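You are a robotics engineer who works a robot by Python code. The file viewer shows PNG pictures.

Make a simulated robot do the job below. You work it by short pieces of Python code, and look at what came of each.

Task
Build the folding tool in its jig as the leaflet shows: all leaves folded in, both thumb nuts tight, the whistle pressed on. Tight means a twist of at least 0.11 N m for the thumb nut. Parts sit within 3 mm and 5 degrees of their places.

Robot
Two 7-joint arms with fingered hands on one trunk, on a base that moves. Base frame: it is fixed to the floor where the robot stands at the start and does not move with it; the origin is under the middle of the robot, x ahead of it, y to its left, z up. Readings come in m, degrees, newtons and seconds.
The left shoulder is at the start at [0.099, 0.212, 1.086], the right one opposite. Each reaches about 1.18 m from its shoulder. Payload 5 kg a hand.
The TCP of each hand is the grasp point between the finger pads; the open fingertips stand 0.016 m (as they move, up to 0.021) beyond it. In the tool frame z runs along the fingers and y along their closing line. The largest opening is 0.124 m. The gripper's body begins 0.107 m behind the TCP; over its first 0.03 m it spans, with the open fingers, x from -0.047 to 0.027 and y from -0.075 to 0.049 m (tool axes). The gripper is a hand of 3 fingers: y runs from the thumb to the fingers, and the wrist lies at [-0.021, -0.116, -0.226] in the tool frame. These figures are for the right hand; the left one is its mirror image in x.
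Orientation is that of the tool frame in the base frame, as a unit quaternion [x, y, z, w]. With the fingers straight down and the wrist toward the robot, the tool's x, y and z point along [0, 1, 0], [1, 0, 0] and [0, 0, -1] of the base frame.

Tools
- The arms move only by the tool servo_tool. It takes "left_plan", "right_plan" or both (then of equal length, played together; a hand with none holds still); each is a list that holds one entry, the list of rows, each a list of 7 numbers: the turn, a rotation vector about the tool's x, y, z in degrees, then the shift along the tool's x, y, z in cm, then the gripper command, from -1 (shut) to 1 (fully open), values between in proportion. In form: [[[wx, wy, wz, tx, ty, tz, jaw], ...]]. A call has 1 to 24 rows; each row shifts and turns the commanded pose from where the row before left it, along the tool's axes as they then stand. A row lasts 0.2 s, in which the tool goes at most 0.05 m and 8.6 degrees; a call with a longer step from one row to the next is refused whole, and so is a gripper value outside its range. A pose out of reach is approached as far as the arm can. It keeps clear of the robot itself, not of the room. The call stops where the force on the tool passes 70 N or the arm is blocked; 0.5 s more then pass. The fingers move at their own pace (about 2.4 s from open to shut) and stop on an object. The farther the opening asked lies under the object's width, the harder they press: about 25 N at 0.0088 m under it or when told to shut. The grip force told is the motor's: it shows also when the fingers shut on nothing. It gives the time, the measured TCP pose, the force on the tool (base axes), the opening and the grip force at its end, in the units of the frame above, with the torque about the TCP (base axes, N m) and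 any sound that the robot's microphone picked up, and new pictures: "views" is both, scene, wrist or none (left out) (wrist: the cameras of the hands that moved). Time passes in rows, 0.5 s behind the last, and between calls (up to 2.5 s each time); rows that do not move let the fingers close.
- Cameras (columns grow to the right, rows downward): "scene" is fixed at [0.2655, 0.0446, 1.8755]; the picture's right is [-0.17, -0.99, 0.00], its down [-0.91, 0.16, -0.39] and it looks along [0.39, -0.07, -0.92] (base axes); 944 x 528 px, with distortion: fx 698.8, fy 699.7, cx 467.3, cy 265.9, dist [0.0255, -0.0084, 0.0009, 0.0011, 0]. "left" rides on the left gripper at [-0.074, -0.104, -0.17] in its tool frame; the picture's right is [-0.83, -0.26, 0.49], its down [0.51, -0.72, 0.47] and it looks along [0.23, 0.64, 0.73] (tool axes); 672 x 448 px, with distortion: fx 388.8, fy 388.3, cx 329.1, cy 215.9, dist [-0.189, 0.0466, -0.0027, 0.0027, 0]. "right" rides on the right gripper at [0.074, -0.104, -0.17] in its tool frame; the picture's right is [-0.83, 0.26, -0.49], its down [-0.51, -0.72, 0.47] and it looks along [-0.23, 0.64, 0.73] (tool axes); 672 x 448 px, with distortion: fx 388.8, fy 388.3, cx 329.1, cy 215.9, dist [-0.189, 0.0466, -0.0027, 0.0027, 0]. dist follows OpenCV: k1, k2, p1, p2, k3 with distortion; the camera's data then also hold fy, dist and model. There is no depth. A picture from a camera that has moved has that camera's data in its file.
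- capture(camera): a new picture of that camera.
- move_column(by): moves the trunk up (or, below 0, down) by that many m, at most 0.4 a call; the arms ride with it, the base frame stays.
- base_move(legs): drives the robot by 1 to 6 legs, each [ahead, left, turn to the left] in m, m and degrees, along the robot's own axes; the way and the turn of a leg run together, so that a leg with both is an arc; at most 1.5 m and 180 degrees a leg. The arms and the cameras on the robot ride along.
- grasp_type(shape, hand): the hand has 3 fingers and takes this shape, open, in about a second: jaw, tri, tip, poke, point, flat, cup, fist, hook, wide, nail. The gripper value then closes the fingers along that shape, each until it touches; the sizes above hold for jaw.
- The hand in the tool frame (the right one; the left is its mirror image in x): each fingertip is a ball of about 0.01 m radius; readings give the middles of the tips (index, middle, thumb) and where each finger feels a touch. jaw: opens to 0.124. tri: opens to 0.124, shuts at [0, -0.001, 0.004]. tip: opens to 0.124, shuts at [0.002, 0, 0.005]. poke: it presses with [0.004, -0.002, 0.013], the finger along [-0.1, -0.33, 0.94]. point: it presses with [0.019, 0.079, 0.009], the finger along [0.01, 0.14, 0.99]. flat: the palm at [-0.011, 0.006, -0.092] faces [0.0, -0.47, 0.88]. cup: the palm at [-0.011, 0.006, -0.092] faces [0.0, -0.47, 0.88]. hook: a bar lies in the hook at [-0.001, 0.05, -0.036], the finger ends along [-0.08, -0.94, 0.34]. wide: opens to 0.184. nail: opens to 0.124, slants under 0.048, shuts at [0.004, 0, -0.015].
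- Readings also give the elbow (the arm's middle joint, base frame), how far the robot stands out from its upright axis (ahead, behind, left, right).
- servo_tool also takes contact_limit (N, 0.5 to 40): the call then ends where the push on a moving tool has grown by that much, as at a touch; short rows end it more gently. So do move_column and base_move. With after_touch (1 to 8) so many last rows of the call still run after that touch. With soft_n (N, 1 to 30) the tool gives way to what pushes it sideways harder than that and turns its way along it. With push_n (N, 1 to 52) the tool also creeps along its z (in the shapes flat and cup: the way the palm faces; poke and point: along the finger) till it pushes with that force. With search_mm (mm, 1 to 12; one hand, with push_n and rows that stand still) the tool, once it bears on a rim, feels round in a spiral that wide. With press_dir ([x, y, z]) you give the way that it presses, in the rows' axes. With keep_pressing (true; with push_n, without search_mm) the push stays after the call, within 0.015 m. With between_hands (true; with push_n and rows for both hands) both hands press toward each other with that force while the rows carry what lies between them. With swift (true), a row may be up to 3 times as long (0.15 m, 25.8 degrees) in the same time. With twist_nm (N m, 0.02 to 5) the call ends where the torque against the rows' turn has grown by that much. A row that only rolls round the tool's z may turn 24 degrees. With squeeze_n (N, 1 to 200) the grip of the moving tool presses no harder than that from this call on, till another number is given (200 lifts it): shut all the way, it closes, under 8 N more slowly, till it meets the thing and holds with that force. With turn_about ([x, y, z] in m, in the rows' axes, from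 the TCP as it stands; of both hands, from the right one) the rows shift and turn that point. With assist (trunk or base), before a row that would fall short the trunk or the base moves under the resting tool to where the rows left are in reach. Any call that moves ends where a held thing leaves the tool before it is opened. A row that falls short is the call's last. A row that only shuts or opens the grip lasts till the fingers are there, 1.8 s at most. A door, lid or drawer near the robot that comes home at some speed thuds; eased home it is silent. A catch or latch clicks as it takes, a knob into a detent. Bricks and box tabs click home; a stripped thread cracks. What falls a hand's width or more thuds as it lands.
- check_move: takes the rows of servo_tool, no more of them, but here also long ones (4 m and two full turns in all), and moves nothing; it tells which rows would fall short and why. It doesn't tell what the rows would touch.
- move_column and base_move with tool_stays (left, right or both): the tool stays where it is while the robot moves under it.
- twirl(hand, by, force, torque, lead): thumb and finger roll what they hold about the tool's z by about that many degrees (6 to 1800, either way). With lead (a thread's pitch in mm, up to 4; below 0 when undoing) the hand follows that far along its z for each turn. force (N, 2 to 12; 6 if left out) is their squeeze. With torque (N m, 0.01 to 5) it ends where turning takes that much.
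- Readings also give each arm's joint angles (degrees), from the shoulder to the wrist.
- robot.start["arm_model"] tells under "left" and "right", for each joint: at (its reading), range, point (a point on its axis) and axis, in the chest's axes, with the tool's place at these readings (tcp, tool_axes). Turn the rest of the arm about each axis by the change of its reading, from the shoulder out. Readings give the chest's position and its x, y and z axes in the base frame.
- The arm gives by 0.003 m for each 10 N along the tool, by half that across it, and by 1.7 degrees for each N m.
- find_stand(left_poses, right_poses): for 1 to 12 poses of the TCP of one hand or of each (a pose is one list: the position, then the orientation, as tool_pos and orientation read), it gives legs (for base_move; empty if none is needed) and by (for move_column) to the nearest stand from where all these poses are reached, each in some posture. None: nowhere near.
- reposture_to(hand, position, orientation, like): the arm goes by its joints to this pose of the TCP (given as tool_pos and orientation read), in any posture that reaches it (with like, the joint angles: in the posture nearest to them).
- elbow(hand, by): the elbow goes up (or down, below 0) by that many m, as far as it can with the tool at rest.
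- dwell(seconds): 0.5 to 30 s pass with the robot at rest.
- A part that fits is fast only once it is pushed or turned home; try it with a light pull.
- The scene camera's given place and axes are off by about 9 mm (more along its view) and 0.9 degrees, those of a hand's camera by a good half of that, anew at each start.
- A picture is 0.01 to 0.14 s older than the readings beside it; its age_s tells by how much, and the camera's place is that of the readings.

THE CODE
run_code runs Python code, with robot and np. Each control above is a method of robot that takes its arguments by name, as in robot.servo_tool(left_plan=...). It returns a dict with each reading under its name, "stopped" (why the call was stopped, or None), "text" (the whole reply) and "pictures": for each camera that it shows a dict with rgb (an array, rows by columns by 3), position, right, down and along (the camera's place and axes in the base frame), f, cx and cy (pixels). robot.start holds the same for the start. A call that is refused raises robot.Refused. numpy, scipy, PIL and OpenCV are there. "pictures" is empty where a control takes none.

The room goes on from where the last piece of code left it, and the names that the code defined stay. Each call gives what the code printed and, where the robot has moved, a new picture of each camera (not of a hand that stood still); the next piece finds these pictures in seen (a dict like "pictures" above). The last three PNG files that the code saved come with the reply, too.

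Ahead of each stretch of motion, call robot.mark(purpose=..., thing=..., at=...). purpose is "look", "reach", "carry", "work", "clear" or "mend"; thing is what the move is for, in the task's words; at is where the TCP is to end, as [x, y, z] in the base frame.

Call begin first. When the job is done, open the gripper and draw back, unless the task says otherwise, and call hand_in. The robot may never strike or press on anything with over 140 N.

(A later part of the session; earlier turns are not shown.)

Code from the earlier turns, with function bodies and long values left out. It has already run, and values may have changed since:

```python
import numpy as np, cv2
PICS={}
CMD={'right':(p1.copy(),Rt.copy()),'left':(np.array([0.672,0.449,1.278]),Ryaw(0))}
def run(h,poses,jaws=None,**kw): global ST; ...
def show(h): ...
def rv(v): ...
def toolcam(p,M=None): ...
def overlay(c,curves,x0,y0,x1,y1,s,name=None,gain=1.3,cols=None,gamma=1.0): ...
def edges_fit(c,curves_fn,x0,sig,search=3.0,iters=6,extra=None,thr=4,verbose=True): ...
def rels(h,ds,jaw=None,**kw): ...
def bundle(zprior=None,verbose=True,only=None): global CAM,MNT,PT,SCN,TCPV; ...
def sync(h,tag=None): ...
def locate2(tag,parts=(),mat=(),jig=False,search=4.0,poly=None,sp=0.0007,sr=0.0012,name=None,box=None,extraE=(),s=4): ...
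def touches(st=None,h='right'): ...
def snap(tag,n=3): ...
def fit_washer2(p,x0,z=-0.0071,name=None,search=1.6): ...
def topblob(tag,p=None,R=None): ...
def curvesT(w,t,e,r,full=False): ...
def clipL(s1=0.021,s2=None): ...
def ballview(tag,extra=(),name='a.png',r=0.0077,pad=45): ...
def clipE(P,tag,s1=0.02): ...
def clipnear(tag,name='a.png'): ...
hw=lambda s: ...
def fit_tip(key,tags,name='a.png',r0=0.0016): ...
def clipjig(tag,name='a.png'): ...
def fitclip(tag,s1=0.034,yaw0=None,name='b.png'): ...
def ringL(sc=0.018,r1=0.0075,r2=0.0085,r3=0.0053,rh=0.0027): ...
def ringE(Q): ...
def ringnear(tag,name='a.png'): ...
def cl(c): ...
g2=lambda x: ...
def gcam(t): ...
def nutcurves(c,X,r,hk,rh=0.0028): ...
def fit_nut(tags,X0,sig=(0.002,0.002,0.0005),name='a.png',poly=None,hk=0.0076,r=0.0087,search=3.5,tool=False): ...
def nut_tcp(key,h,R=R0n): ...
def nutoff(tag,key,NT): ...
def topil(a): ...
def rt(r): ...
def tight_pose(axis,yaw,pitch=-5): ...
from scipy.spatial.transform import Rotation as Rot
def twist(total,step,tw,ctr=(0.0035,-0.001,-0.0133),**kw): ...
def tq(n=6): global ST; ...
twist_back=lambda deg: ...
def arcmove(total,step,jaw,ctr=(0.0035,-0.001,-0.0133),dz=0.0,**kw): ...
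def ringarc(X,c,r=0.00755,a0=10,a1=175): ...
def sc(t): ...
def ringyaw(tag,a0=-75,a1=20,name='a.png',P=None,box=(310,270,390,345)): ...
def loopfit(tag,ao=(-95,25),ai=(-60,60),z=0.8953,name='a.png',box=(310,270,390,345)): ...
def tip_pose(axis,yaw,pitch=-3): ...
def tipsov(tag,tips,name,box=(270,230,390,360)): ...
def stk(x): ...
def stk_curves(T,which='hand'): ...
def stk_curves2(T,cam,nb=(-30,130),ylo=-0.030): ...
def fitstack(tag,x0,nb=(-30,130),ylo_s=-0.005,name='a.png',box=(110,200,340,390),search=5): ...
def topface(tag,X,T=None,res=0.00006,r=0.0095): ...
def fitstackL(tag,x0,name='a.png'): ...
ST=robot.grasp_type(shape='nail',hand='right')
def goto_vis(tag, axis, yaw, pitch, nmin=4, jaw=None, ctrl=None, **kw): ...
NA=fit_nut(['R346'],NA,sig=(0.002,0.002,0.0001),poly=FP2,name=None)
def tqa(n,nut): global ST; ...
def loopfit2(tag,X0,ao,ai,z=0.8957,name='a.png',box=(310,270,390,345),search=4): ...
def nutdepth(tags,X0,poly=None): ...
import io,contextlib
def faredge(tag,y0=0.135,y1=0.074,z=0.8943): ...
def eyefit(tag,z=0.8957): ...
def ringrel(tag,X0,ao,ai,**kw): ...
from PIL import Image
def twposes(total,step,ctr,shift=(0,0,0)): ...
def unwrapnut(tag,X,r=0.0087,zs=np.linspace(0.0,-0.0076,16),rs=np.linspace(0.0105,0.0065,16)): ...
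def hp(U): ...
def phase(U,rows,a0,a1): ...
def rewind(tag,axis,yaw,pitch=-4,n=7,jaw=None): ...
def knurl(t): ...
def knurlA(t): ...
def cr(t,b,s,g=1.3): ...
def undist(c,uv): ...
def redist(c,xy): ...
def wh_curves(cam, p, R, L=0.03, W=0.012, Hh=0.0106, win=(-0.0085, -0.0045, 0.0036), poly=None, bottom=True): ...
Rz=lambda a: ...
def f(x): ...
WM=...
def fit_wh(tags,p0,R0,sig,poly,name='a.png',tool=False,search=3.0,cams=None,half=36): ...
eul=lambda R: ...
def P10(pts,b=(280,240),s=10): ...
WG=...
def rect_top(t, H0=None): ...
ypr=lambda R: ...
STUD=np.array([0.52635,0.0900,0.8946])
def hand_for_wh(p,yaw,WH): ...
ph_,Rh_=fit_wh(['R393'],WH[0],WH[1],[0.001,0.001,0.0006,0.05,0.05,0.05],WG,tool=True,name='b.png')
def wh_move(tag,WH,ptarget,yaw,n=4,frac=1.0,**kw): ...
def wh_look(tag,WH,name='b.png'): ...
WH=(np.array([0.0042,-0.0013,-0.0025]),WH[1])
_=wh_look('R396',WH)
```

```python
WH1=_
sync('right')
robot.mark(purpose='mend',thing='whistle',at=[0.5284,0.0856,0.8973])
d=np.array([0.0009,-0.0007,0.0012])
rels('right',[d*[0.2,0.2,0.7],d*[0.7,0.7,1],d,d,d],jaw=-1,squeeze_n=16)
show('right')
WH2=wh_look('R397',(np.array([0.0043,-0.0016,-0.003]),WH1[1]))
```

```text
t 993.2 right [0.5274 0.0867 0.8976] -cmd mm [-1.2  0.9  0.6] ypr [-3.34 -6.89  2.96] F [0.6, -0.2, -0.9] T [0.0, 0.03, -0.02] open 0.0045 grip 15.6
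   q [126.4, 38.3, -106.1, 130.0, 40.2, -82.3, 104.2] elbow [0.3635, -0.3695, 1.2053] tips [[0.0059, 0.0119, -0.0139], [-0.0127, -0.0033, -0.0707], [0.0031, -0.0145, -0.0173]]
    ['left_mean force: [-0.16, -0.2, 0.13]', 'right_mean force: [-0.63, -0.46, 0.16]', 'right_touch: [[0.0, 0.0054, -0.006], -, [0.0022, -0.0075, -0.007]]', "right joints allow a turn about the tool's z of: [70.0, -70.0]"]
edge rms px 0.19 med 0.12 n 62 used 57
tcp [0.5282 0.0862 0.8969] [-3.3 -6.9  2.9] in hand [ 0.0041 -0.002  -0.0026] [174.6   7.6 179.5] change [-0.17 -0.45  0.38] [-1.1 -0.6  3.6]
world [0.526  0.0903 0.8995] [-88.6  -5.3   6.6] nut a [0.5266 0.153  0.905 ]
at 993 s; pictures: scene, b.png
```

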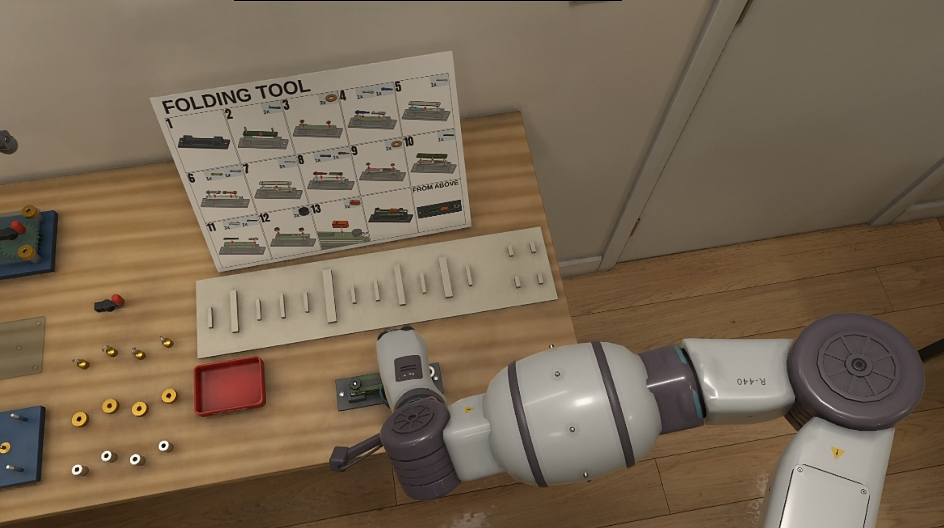

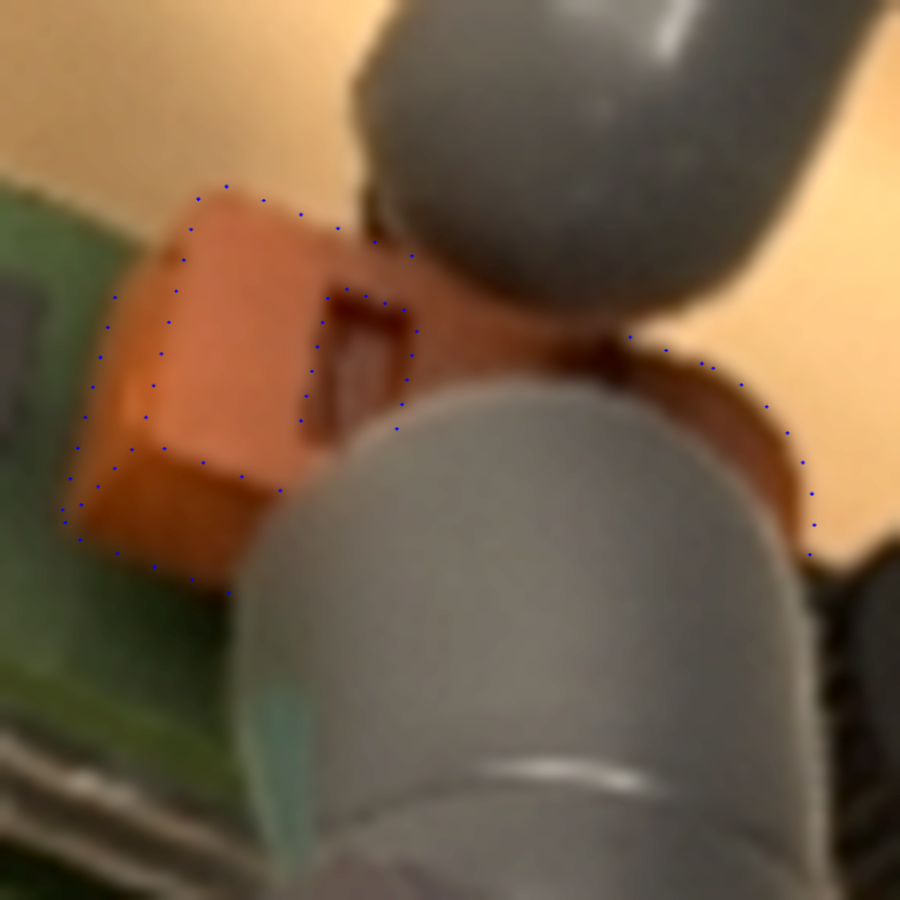

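```python
WH=(np.array([0.0041,-0.002,-0.0026]),WH2[1])
wh_move('R397',WH,STUD+[0.0001,-0.0001,0.0062],-90.3,frac=0.9,n=4)
show('right')
WH2=wh_look('R398',WH)
```

```text
shift mm [ 0.4 -0.4  1.4] turn [ 4.7  6.  -2. ]
t 994.2 right [0.5291 0.0852 0.8984] -cmd mm [ 0.6 -0.4  0.6] ypr [-5.57 -0.8   7.02] F [1.0, 0.4, -0.6] T [0.01, 0.01, -0.03] open 0.0044 grip 16.4
   q [125.6, 40.4, -103.3, 128.1, 46.9, -78.4, 103.3] elbow [0.3497, -0.3814, 1.2004] tips [[0.0059, 0.0119, -0.0139], [-0.0127, -0.0033, -0.0707], [0.0031, -0.0145, -0.0173]]
    ['right_touch: [[0.0007, 0.0048, -0.0073], -, [0.0019, -0.0076, -0.0071]]', "right joints allow a turn about the tool's z of: [80.0, -70.0]"]
edge rms px 0.21 med 0.11 n 64 used 62
tcp [0.5286 0.0853 0.8986] [-5.5 -0.8  7. ] in hand [ 0.0041 -0.0019 -0.0022] [174.6   7.6 179.5] change [-0.04  0.13  0.37] [0. 0. 0.]
world [0.5271 0.0892 0.9012] [-90.2  -0.7   1. ] nut a [0.5266 0.1529 0.905 ]
at 994 s; pictures: scene, right, b.png
```

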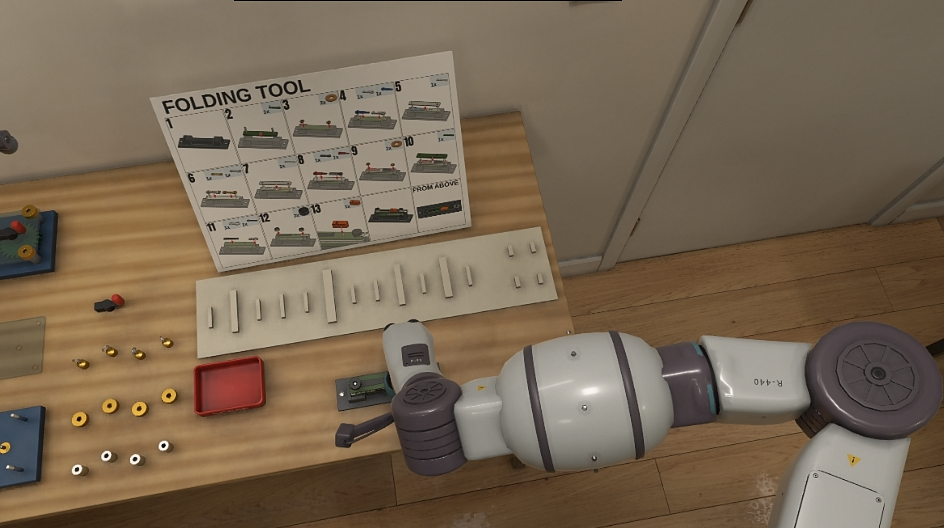

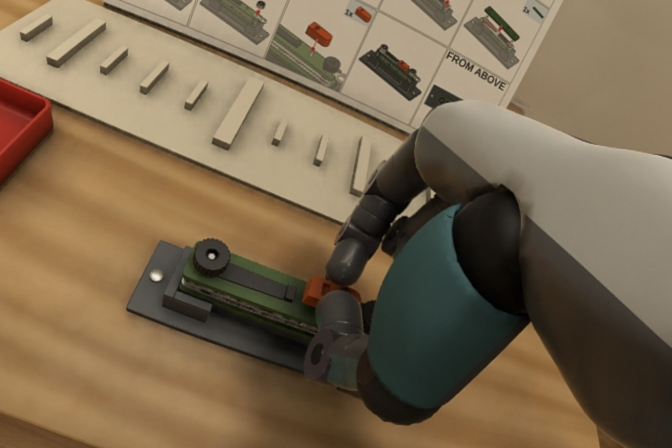

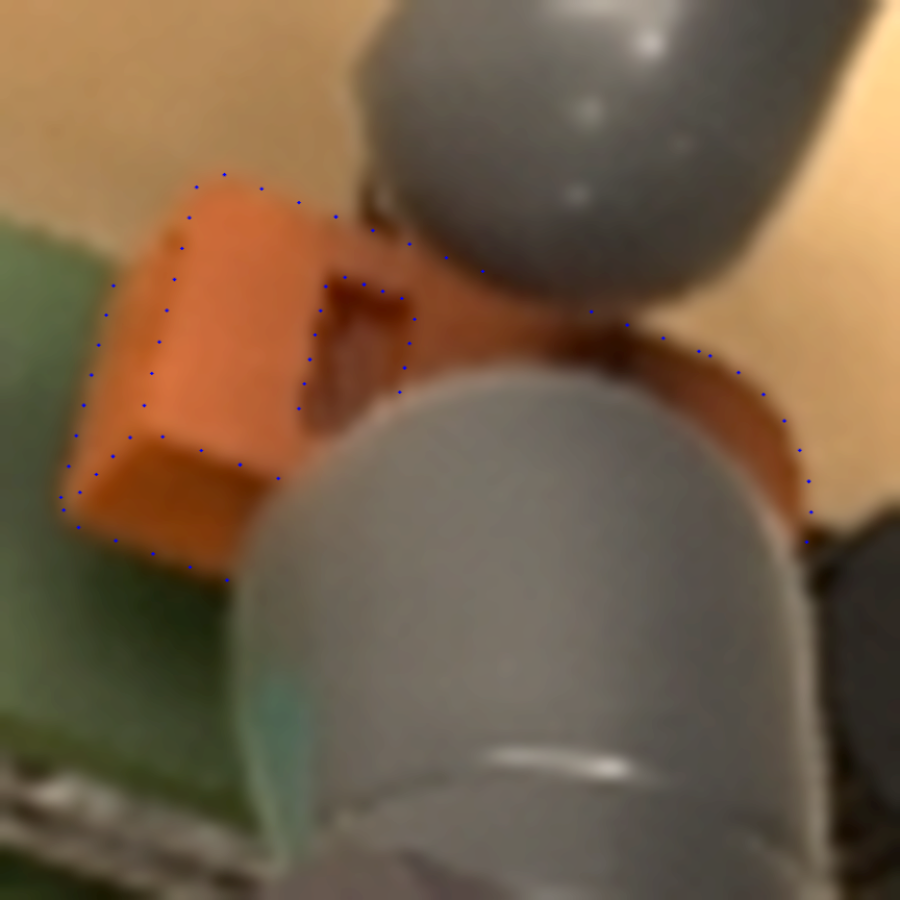

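```python
INH={'R391':(np.array([0.0039,-0.0011,-0.0031]),Rot.from_euler('ZYX',[175.6,-0.4,172.9],degrees=True).as_matrix()),'R392':(np.array([0.0035,-0.0008,-0.0027]),Rot.from_euler('ZYX',[173.7,2.1,171.8],degrees=True).as_matrix()),
 'R393':(np.array([0.0041,-0.0013,-0.0024]),Rot.from_euler('ZYX',[177,2.1,173.6],degrees=True).as_matrix()),'R396':WH1,'R398':WH2}
INH['R394']=INH['R395']=INH['R393'];INH['R397']=WH2
for t in sorted(INH):
    with contextlib.redirect_stdout(io.StringIO()):
        p_,R_=fit_wh([t],INH[t][0],INH[t][1],[0.01,0.01,0.01,0.1,0.1,0.1],WG,tool=True,name=None,search=2.0)
    print(t,(p_*1000).round(2),eul(R_))
# finger silhouettes
def fcirc(t,c0,r0,a0,a1):
    c=toolcam(PICS[t]);d=np.array(c0)-c['position'];d/=np.linalg.norm(d);e1=np.cross(d,np.array(c['down']));e1/=np.linalg.norm(e1);e1*=np.sign(e1@np.array(c['right']));e2=np.cross(d,e1);e2*=np.sign(e2@np.array(c['down']))
    th=np.radians(np.linspace(a0,a1,24))
    f=lambda x:[[np.array(c0)+np.array([x[0],x[1],0])+r0*(np.outer(np.cos(th),e1)+np.outer(np.sin(th),e2))]]
    x=edges_fit([c],f,np.zeros(2),(0.003,0.003),search=3,verbose=False);return np.array(c0)+[x[0],x[1],0],f(x)[0],c
ims=[]
for t in ['R391','R392','R395','R396','R398']:
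    a,Ea,c=fcirc(t,(0.005,0.0125,-0.0145),0.0088,20,190);b,Eb,c=fcirc(t,(0.003,-0.015,-0.017),0.0098,-175,-5)
    print(t,'index',(a*1000).round(2),'thumb',(b*1000).round(2),'mid y',((a[1]+b[1])*500).round(2))
    ims.append(overlay(c,Ea+Eb,300,245,372,330,5,gain=1.7,cols=[(0,255,255)]*2))
Image.fromarray(np.hstack(ims)).save('a.png')
```

```text
R391 [ 3.23  0.08 -1.45] [174.8   0.  172.7]
R392 [ 3.05 -0.19 -1.71] [173.7   2.3 171.8]
R393 [ 3.8  -0.64 -1.49] [176.9   2.1 173.9]
R394 [ 3.98 -0.97 -1.93] [177.    2.1 173.7]
R395 [ 3.96 -0.87 -1.79] [176.9   2.1 173.7]
R396 [ 3.51 -0.46 -1.34] [ 178.7    7.8 -177.6]
R397 [ 3.41 -0.69 -0.44] [173.9   7.1 179.5]
R398 [ 3.45 -0.76 -0.44] [173.8   7.2 179.2]
R391 index [  4.66  12.99 -14.5 ] thumb [  3.41 -12.9  -17.  ] mid y 0.04
R392 index [  5.7   12.79 -14.5 ] thumb [  3.23 -12.85 -17.  ] mid y -0.03
R395 index [  5.15  12.98 -14.5 ] thumb [  3.19 -12.88 -17.  ] mid y 0.05
R396 index [  5.21  12.63 -14.5 ] thumb [  3.36 -12.3  -17.  ] mid y 0.16
R398 index [  6.37  11.8  -14.5 ] thumb [  2.95 -12.16 -17.  ] mid y -0.18
at 994 s; pictures: a.png
```

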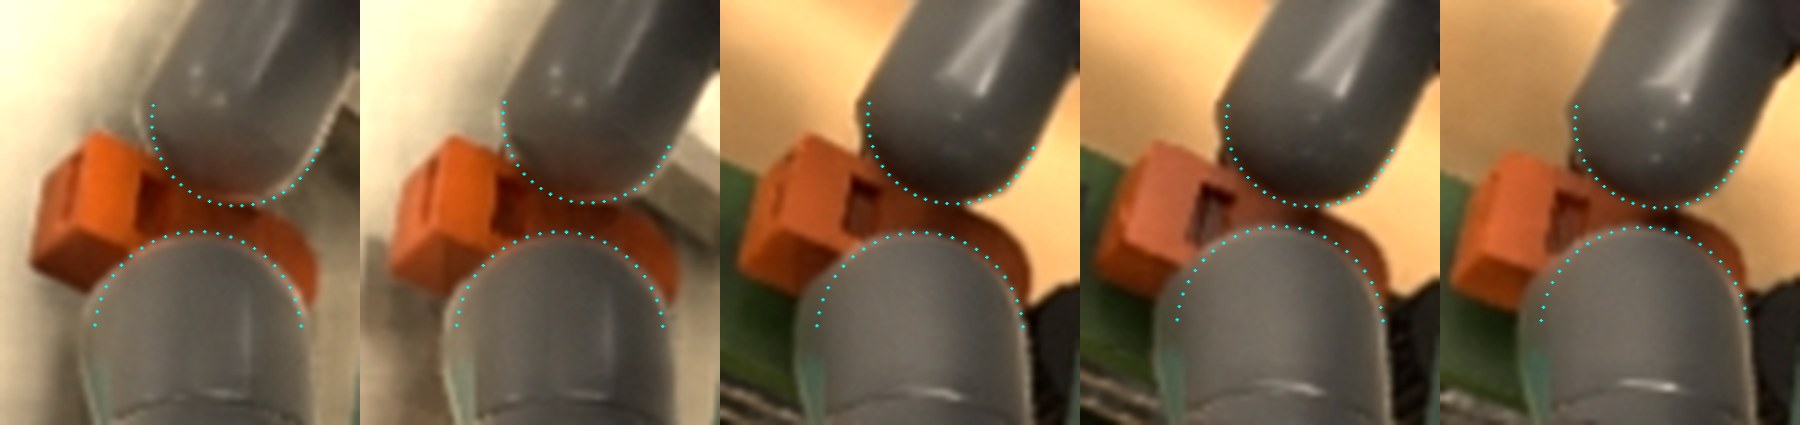

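```python
def wh_look2(tag,WH,name='b.png',zt=None):
    if tag not in PICS: snap(tag)
    with contextlib.redirect_stdout(io.StringIO()):
        tp,tR,_=locate2(tag,mat=(0,),jig=True,poly=WM+[[(300,265),(370,265),(370,312),(300,312)]])
        Xa=fit_nut([tag],NA,name=None)
        p_,R_=fit_wh([tag],WH[0],WH[1],[0.01,0.01,0.01,0.1,0.1,0.1],WG,tool=True,name=name,search=3.0)
    cp=toolcam(PICS[tag])['position'];ray=(p_-cp)/(p_-cp)[2];zt=WH[0][2] if zt is None else zt
    q=p_+ray*(zt-p_[2]);tc=touches()
    print('tcp',tp,ypr(tR),'free z-1.65',round(p_[2]*1000-1.65,2),'in hand',(q*1000).round(2),eul(R_),'touch mid',None if tc[0] is None or tc[2] is None else ((tc[0]+tc[2])*500).round(1))
    print('world',((tp+tR@q)*1000).round(2),eul(tR@R_),'off stud',((tp+tR@q-STUD)*1000).round(2),'per mm nearer',(-tR@ray).round(2),'nut a',Xa.round(4))
    return q,R_
WH=(np.array([0.00385,-0.00145,-0.0016]),WH2[1])
robot.mark(purpose='carry',thing='whistle',at=[0.5275,0.0863,0.892])
rels('right',[(-0.0005,0.0004,0),(-0.001,0.0008,0)],jaw=-1)
show('right')
WH=wh_look2('R399',WH)
```

```text
t 994.9 right [0.5271 0.0863 0.8987] -cmd mm [-0.4 -0.1  0.9] ypr [-5.58 -0.88  6.94] F [-0.6, -0.2, 0.1] T [0.03, 0.01, 0.01] open 0.0044 grip 15.8
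   q [125.5, 40.4, -103.3, 128.4, 46.8, -78.6, 103.5] elbow [0.3497, -0.3814, 1.2004] tips [[0.0059, 0.0119, -0.0139], [-0.0127, -0.0033, -0.0707], [0.0031, -0.0145, -0.0173]]
    ['right_touch: [[0.0001, 0.005, -0.0065], -, [0.0027, -0.0065, -0.0071]]', "right joints allow a turn about the tool's z of: [80.0, -70.0]"]
tcp [0.5266 0.0859 0.8985] [-5.6 -0.9  6.9] free z-1.65 -2.21 in hand [ 3.89 -1.44 -1.6 ] [174.    7.3 179.3] touch mid [ 1.4 -0.7 -6.8]
world [525.47  89.65 900.55] [-89.6  -0.6   0.9] off stud [-0.88 -0.35  5.95] per mm nearer [-0.57  0.35  1.03] nut a [0.5267 0.153  0.905 ]
at 995 s; pictures: scene, b.png
```

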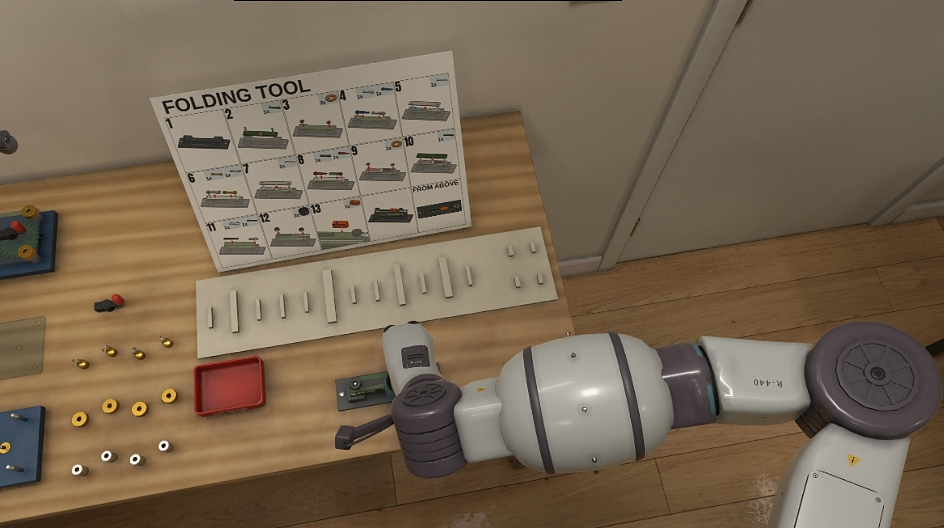

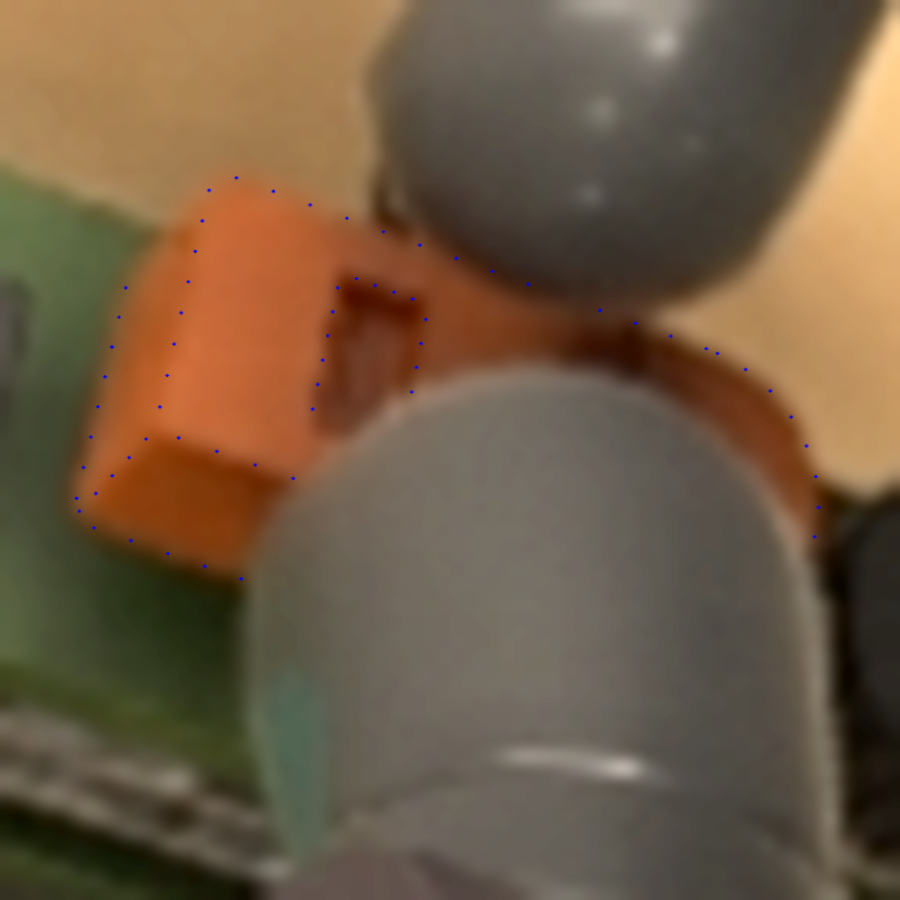

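```python
rels('right',[(0.00035,0.0,-0.0001),(0.0007,0.0001,-0.0002)],jaw=-1)
show('right')
WH=wh_look2('R400',WH)
```

```text
t 995.5 right [0.5275 0.0857 0.8992] -cmd mm [-0.7 -0.8  1.6] ypr [-5.58 -0.97  6.87] F [0.1, -0.7, -0.2] T [0.0, 0.02, 0.0] open 0.0044 grip 16.1
   q [125.5, 40.4, -103.3, 128.2, 46.8, -78.5, 103.4] elbow [0.3497, -0.3814, 1.2004] tips [[0.0059, 0.0119, -0.0139], [-0.0127, -0.0033, -0.0707], [0.0031, -0.0145, -0.0173]]
    ['right_touch: [[0.0006, 0.0058, -0.0064], -, [0.0024, -0.0072, -0.0074]]', "right joints allow a turn about the tool's z of: [80.0, -70.0]"]
tcp [0.5277 0.0858 0.8985] [-5.6 -0.9  6.9] free z-1.65 -2.13 in hand [ 3.9  -1.44 -1.6 ] [174.    7.3 179.3] touch mid [ 1.5 -0.7 -6.9]
world [526.55  89.58 900.51] [-89.6  -0.6   1. ] off stud [ 0.2  -0.42  5.91] per mm nearer [-0.57  0.35  1.03] nut a [0.5266 0.1531 0.9049]
at 996 s; pictures: scene, b.png
```

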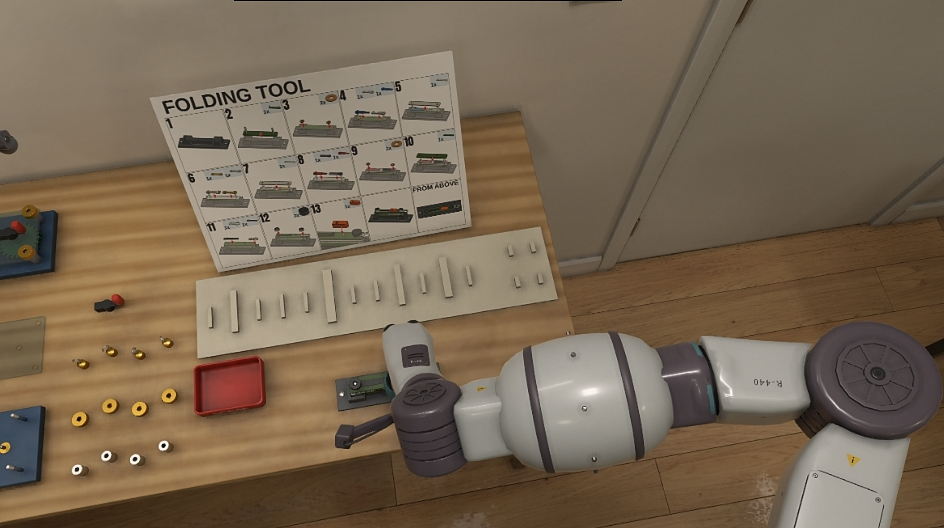

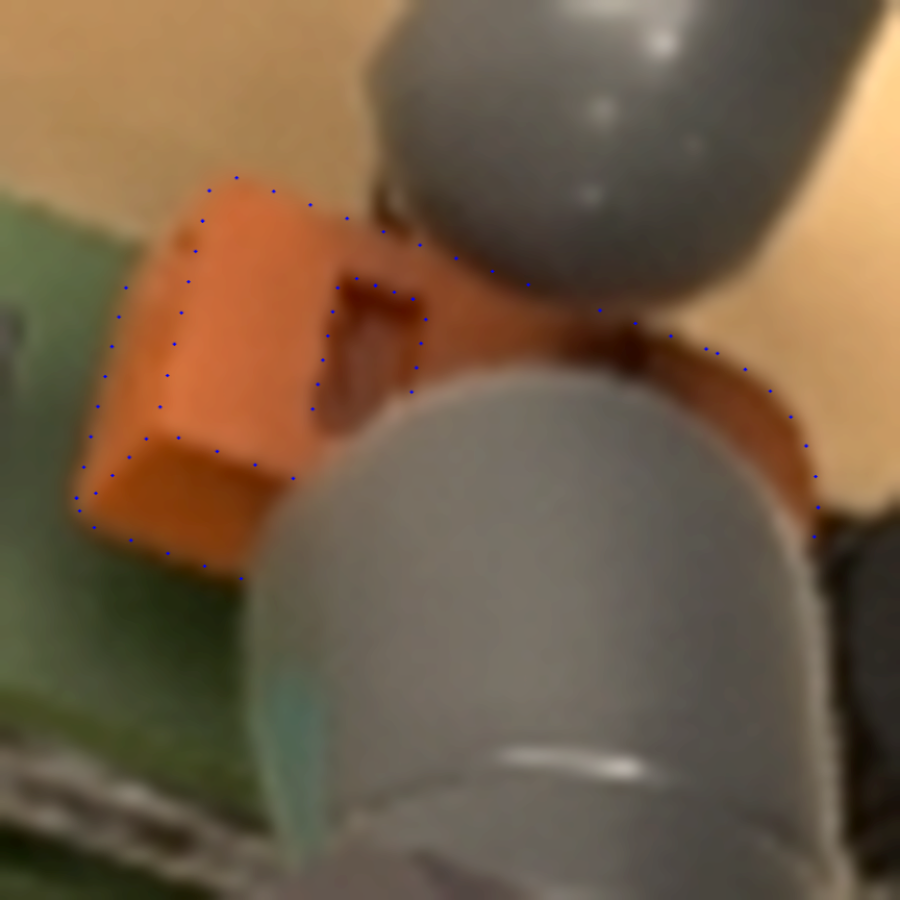

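```python
rels('right',[(0,0,-0.0007*i) for i in range(1,10)],jaw=-1,contact_limit=2.0)
show('right')
WH1=wh_look2('R401',WH)
```

```text
!! stopped in row 9 (right hand): the force on the tool changed by as much as was asked; the commanded pose now lies on the row's line, as far along as the tool got []
t 997.8 right [0.5286 0.0855 0.8936] -cmd mm [ 0.4 -1.   2.3] ypr [-5.57 -0.89  6.78] F [-0.6, -1.7, 0.6] T [0.0, 0.01, 0.02] open 0.0043 grip 15.7
   q [125.0, 40.3, -103.4, 128.1, 46.3, -78.5, 103.5] elbow [0.3536, -0.3827, 1.1967] tips [[0.0062, 0.0122, -0.0141], [-0.0127, -0.0033, -0.0707], [0.0045, -0.0132, -0.0166]]
    ['right_touch: [[0.0017, 0.0044, -0.0055], -, [0.0008, -0.0062, -0.0062]]', "right joints allow a turn about the tool's z of: [80.0, -70.0]", "stopped in row 9 (right hand): the force on the tool changed by as much as was asked; the commanded pose now lies on the row's line, as far along as the tool got"]
tcp [0.5276 0.0862 0.8939] [-5.6 -0.9  6.8] free z-1.65 -1.96 in hand [ 4.11 -1.4  -1.6 ] [ 174.8    7.3 -179.7] touch mid [ 1.2 -0.9 -5.8]
world [526.6   90.21 895.97] [-90.4  -0.6   1.8] off stud [0.25 0.21 1.37] per mm nearer [-0.57  0.35  1.03] nut a [0.5266 0.1532 0.905 ]
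at 998 s; pictures: scene, right, b.png
```

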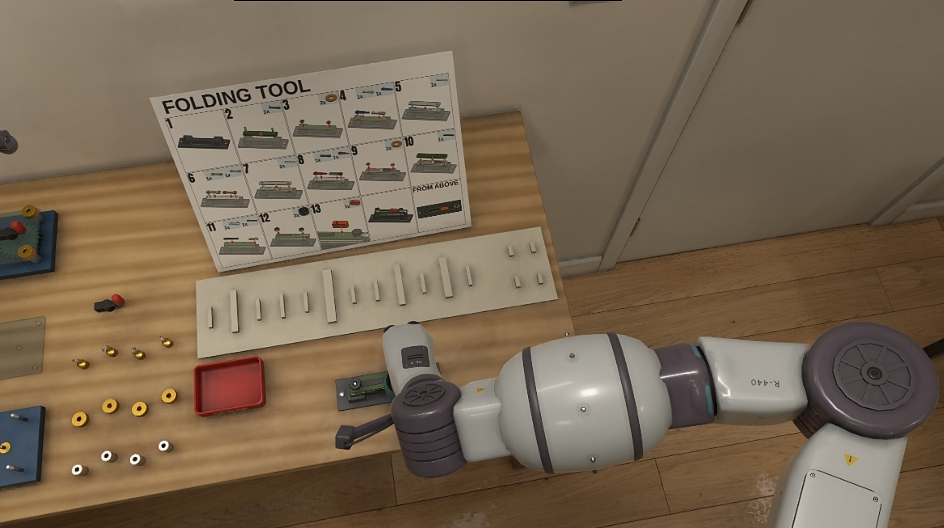

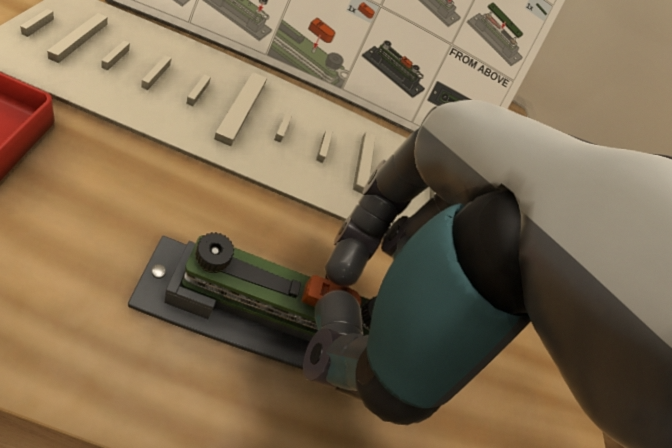

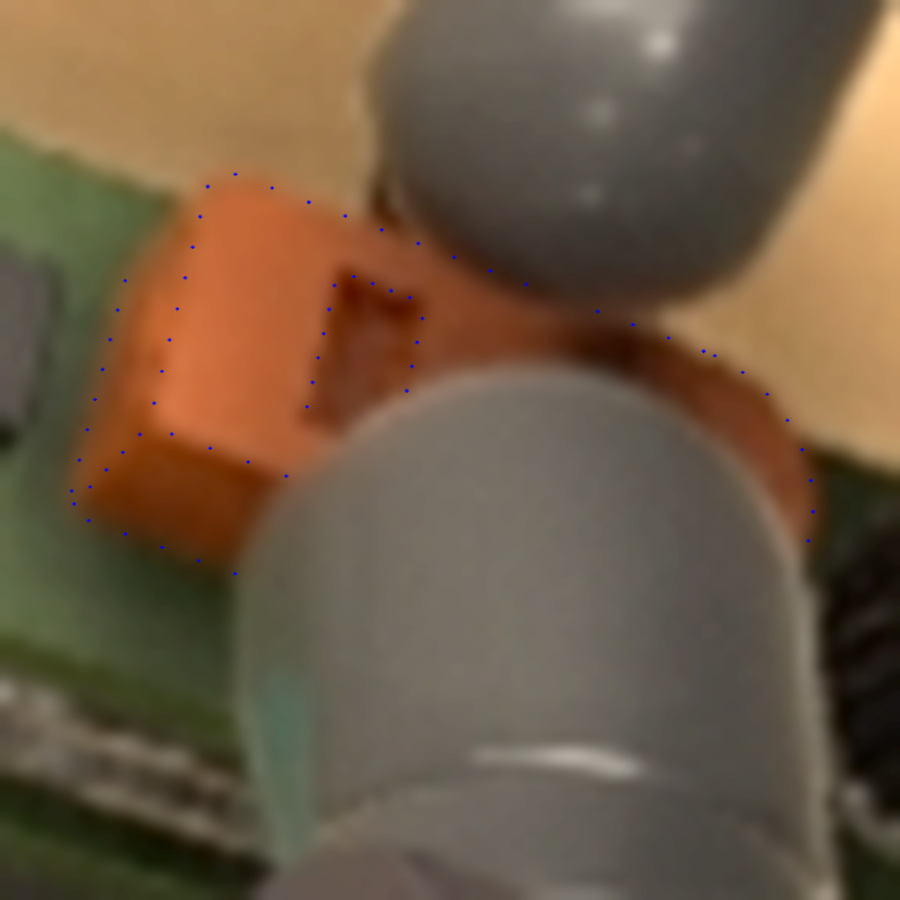

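```python
sync('right')
robot.mark(purpose='work',thing='whistle',at=[0.5276,0.0862,0.892])
dn=(CMD['right'][1].T@np.array([0,0,-1.0])).round(4).tolist();print(dn)
rels('right',[(0,0,0)]*7,jaw=-1,push_n=12,press_dir=dn)
rt(ST)
WH2=wh_look2('R402',WH1)
```

```text
[-0.1214, -0.0112, 0.9925]
t: 999.4
right_tool_pos: [0.5267, 0.0851, 0.8916]
right_orientation: [0.738, 0.672, 0.053, -0.035]
right_contact_force: [0.2, -1.7, 11.2]
right_mean force: [-1.9, -1.13, 9.52]
right_ft_torque: [0.0, 0.01, 0.01]
right_opening: 0.0053
right_gripper_force: 15.7
right_shape: nail
right_fingertips: [[0.0062, 0.0122, -0.0141], [-0.0127, -0.0033, -0.0707], [0.0048, -0.0145, -0.0165]]
right_touch: [[0.0013, 0.0049, -0.0074], -, [0.0001, -0.0069, -0.0072]]
right_joint angles: [124.6, 40.3, -103.4, 128.1, 45.7, -78.4, 103.5]
right joints allow a turn about the tool's z of: [80.0, -60.0]
heard: snap
tcp [0.5277 0.0859 0.8915] [-5.5 -1.1  7.2] free z-1.65 -2.17 in hand [ 3.82 -1.07 -1.6 ] [175.2   7.6 178.7] touch mid [ 0.7 -1.  -7.3]
world [526.98  89.6  893.59] [-90.8  -0.5   0.3] off stud [ 0.63 -0.4  -1.01] per mm nearer [-0.58  0.34  1.03] nut a [0.5266 0.153  0.905 ]
at 1000 s; pictures: scene, b.png
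```

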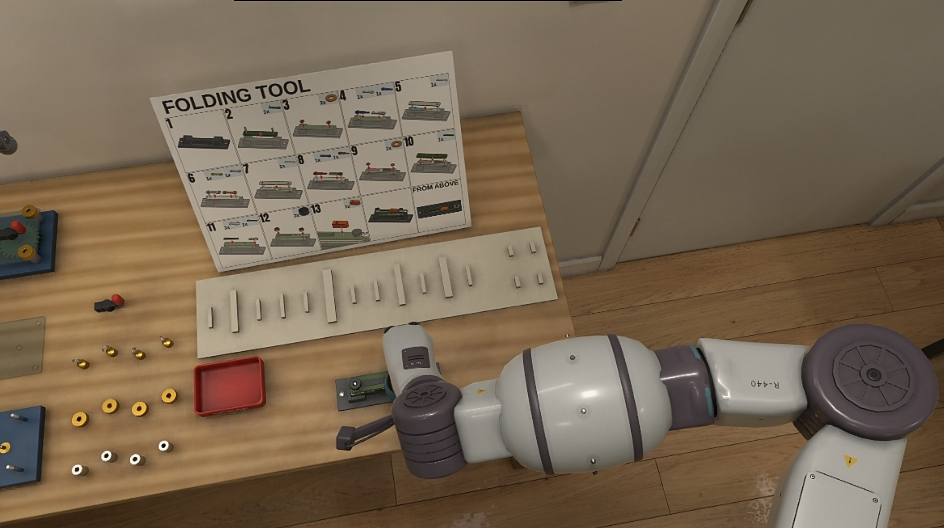

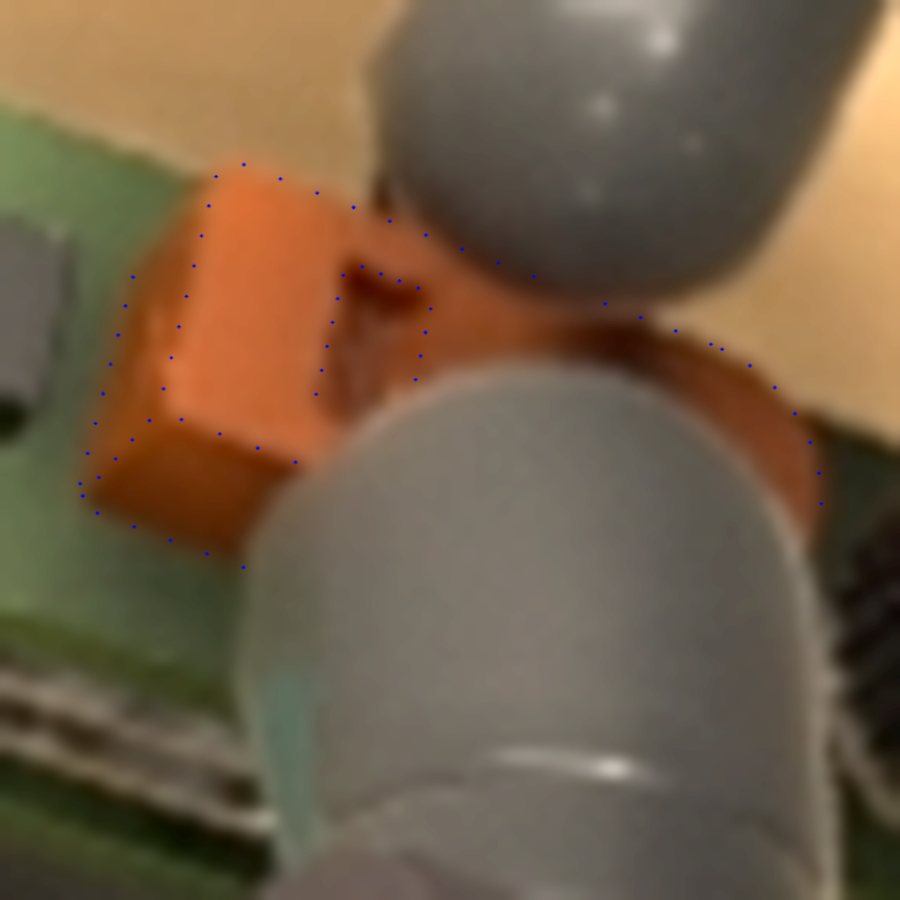

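```python
sync('right')
rels('right',[(0,0,0.001),(0,0,0.002),(0,0,0.0028),(0,0,0.0028),(0,0,0.0028)],jaw=-1)
show('right')
WH3=wh_look2('R403',(np.array([0.0041,-0.0016,-0.0026]),WH2[1]))
print(fit_nut(['R402'],NA,name=None),fit_nut(['R403'],NA,name=None),faredge('R402',y0=0.14,y1=0.112),faredge('R403',y0=0.14,y1=0.112))
```

```text
t 1001.2 right [0.5269 0.0851 0.8918] -cmd mm [ 0.2  0.  -2.6] ypr [-5.58 -0.88  6.94] F [-2.8, -3.8, 6.0] T [0.01, 0.05, 0.01] open 0.0051 grip 16.1
   q [124.5, 40.3, -103.1, 128.0, 45.9, -78.5, 103.3] elbow [0.3529, -0.3828, 1.1921] tips [[0.0062, 0.0122, -0.0141], [-0.0127, -0.0033, -0.0707], [0.0043, -0.0132, -0.0159]]
    ['left_mean force: [-0.08, -0.31, 0.38]', 'right_mean force: [-3.82, -2.83, 5.8]', 'right_touch: [[0.0005, 0.005, -0.0057], -, [0.0001, -0.0065, -0.0067]]', "right joints allow a turn about the tool's z of: [80.0, -60.0]"]
tcp [0.5277 0.086  0.8921] [-5.6 -0.9  7. ] free z-1.65 -1.64 in hand [ 4.42 -1.91 -2.6 ] [174.8   7.4 178.7] touch mid [ 0.3 -0.7 -6.2]
world [526.19  90.21 895.21] [-90.4  -0.6   0.2] off stud [-0.16  0.21  0.61] per mm nearer [-0.57  0.35  1.03] nut a [0.5267 0.1532 0.905 ]
edge rms px 0.27 med 0.22 n 60 used 54
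edge rms px 0.26 med 0.18 n 60 used 54
[0.5266 0.153  0.905 ] [0.5267 0.1532 0.905 ] (np.float64(0.5371528794930986), np.float64(0.004065308965953588)) (np.float64(0.5371906391590955), np.float64(0.004420700534947947))
at 1002 s; pictures: scene, b.png
```

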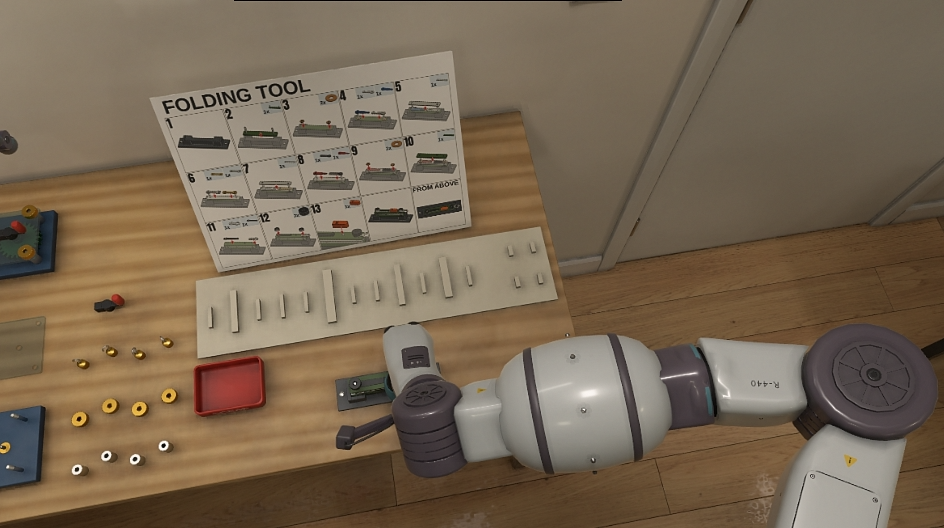

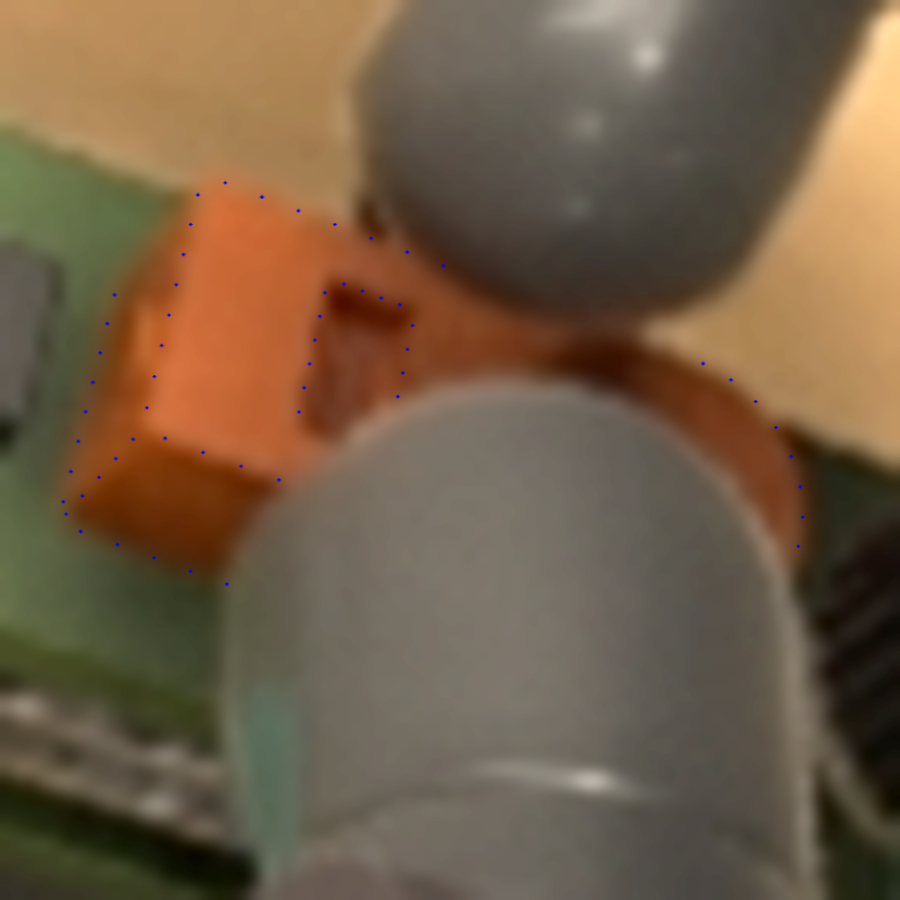

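```python
d=np.array([-0.0009,-0.0007,0])
rels('right',[d*0.6+[0,0,0.0007],d+[0,0,0.0018],d+[0,0,0.0032],d+[0,0,0.0032],d+[0,0,0.0032],d+[0,0,0.0032]],jaw=-1)
show('right')
WH4=wh_look2('R404',(np.array([0.0041,-0.0016,-0.002]),WH3[1]))
Image.fromarray(np.hstack([cr('R403',(160,220,400,380),4,1.7),cr('R404',(160,220,400,380),4,1.7)])).save('a.png')
```

```text
t 1002.9 right [0.5269 0.086  0.892 ] -cmd mm [ 1.1  1.6 -5.6] ypr [-5.57 -0.8   7.02] F [1.2, 0.4, 1.9] T [0.0, 0.01, 0.04] open 0.0041 grip 15.9
   q [124.4, 40.5, -103.0, 128.2, 46.0, -78.7, 103.3] elbow [0.3529, -0.3805, 1.1928] tips [[0.0062, 0.0122, -0.0141], [-0.0127, -0.0033, -0.0707], [0.0043, -0.0132, -0.0159]]
    ['left_mean force: [0.26, -0.01, 0.13]', 'right_mean force: [0.8, -0.29, 2.36]', 'right_touch: [[0.0005, 0.0053, -0.0058], -, [0.0008, -0.0074, -0.0063]]', "right joints allow a turn about the tool's z of: [80.0, -70.0]"]
tcp [0.5266 0.0856 0.8924] [-5.5 -0.8  7. ] free z-1.65 -2.01 in hand [ 4.46 -1.5  -2.  ] [175.4   7.3 179. ] touch mid [ 0.6 -1.  -6. ]
world [525.51  89.95 894.93] [-90.9  -0.4   0.4] off stud [-0.84 -0.05  0.33] per mm nearer [-0.57  0.34  1.03] nut a [0.5263 0.1529 0.9051]
at 1004 s; pictures: scene, b.png, a.png
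```

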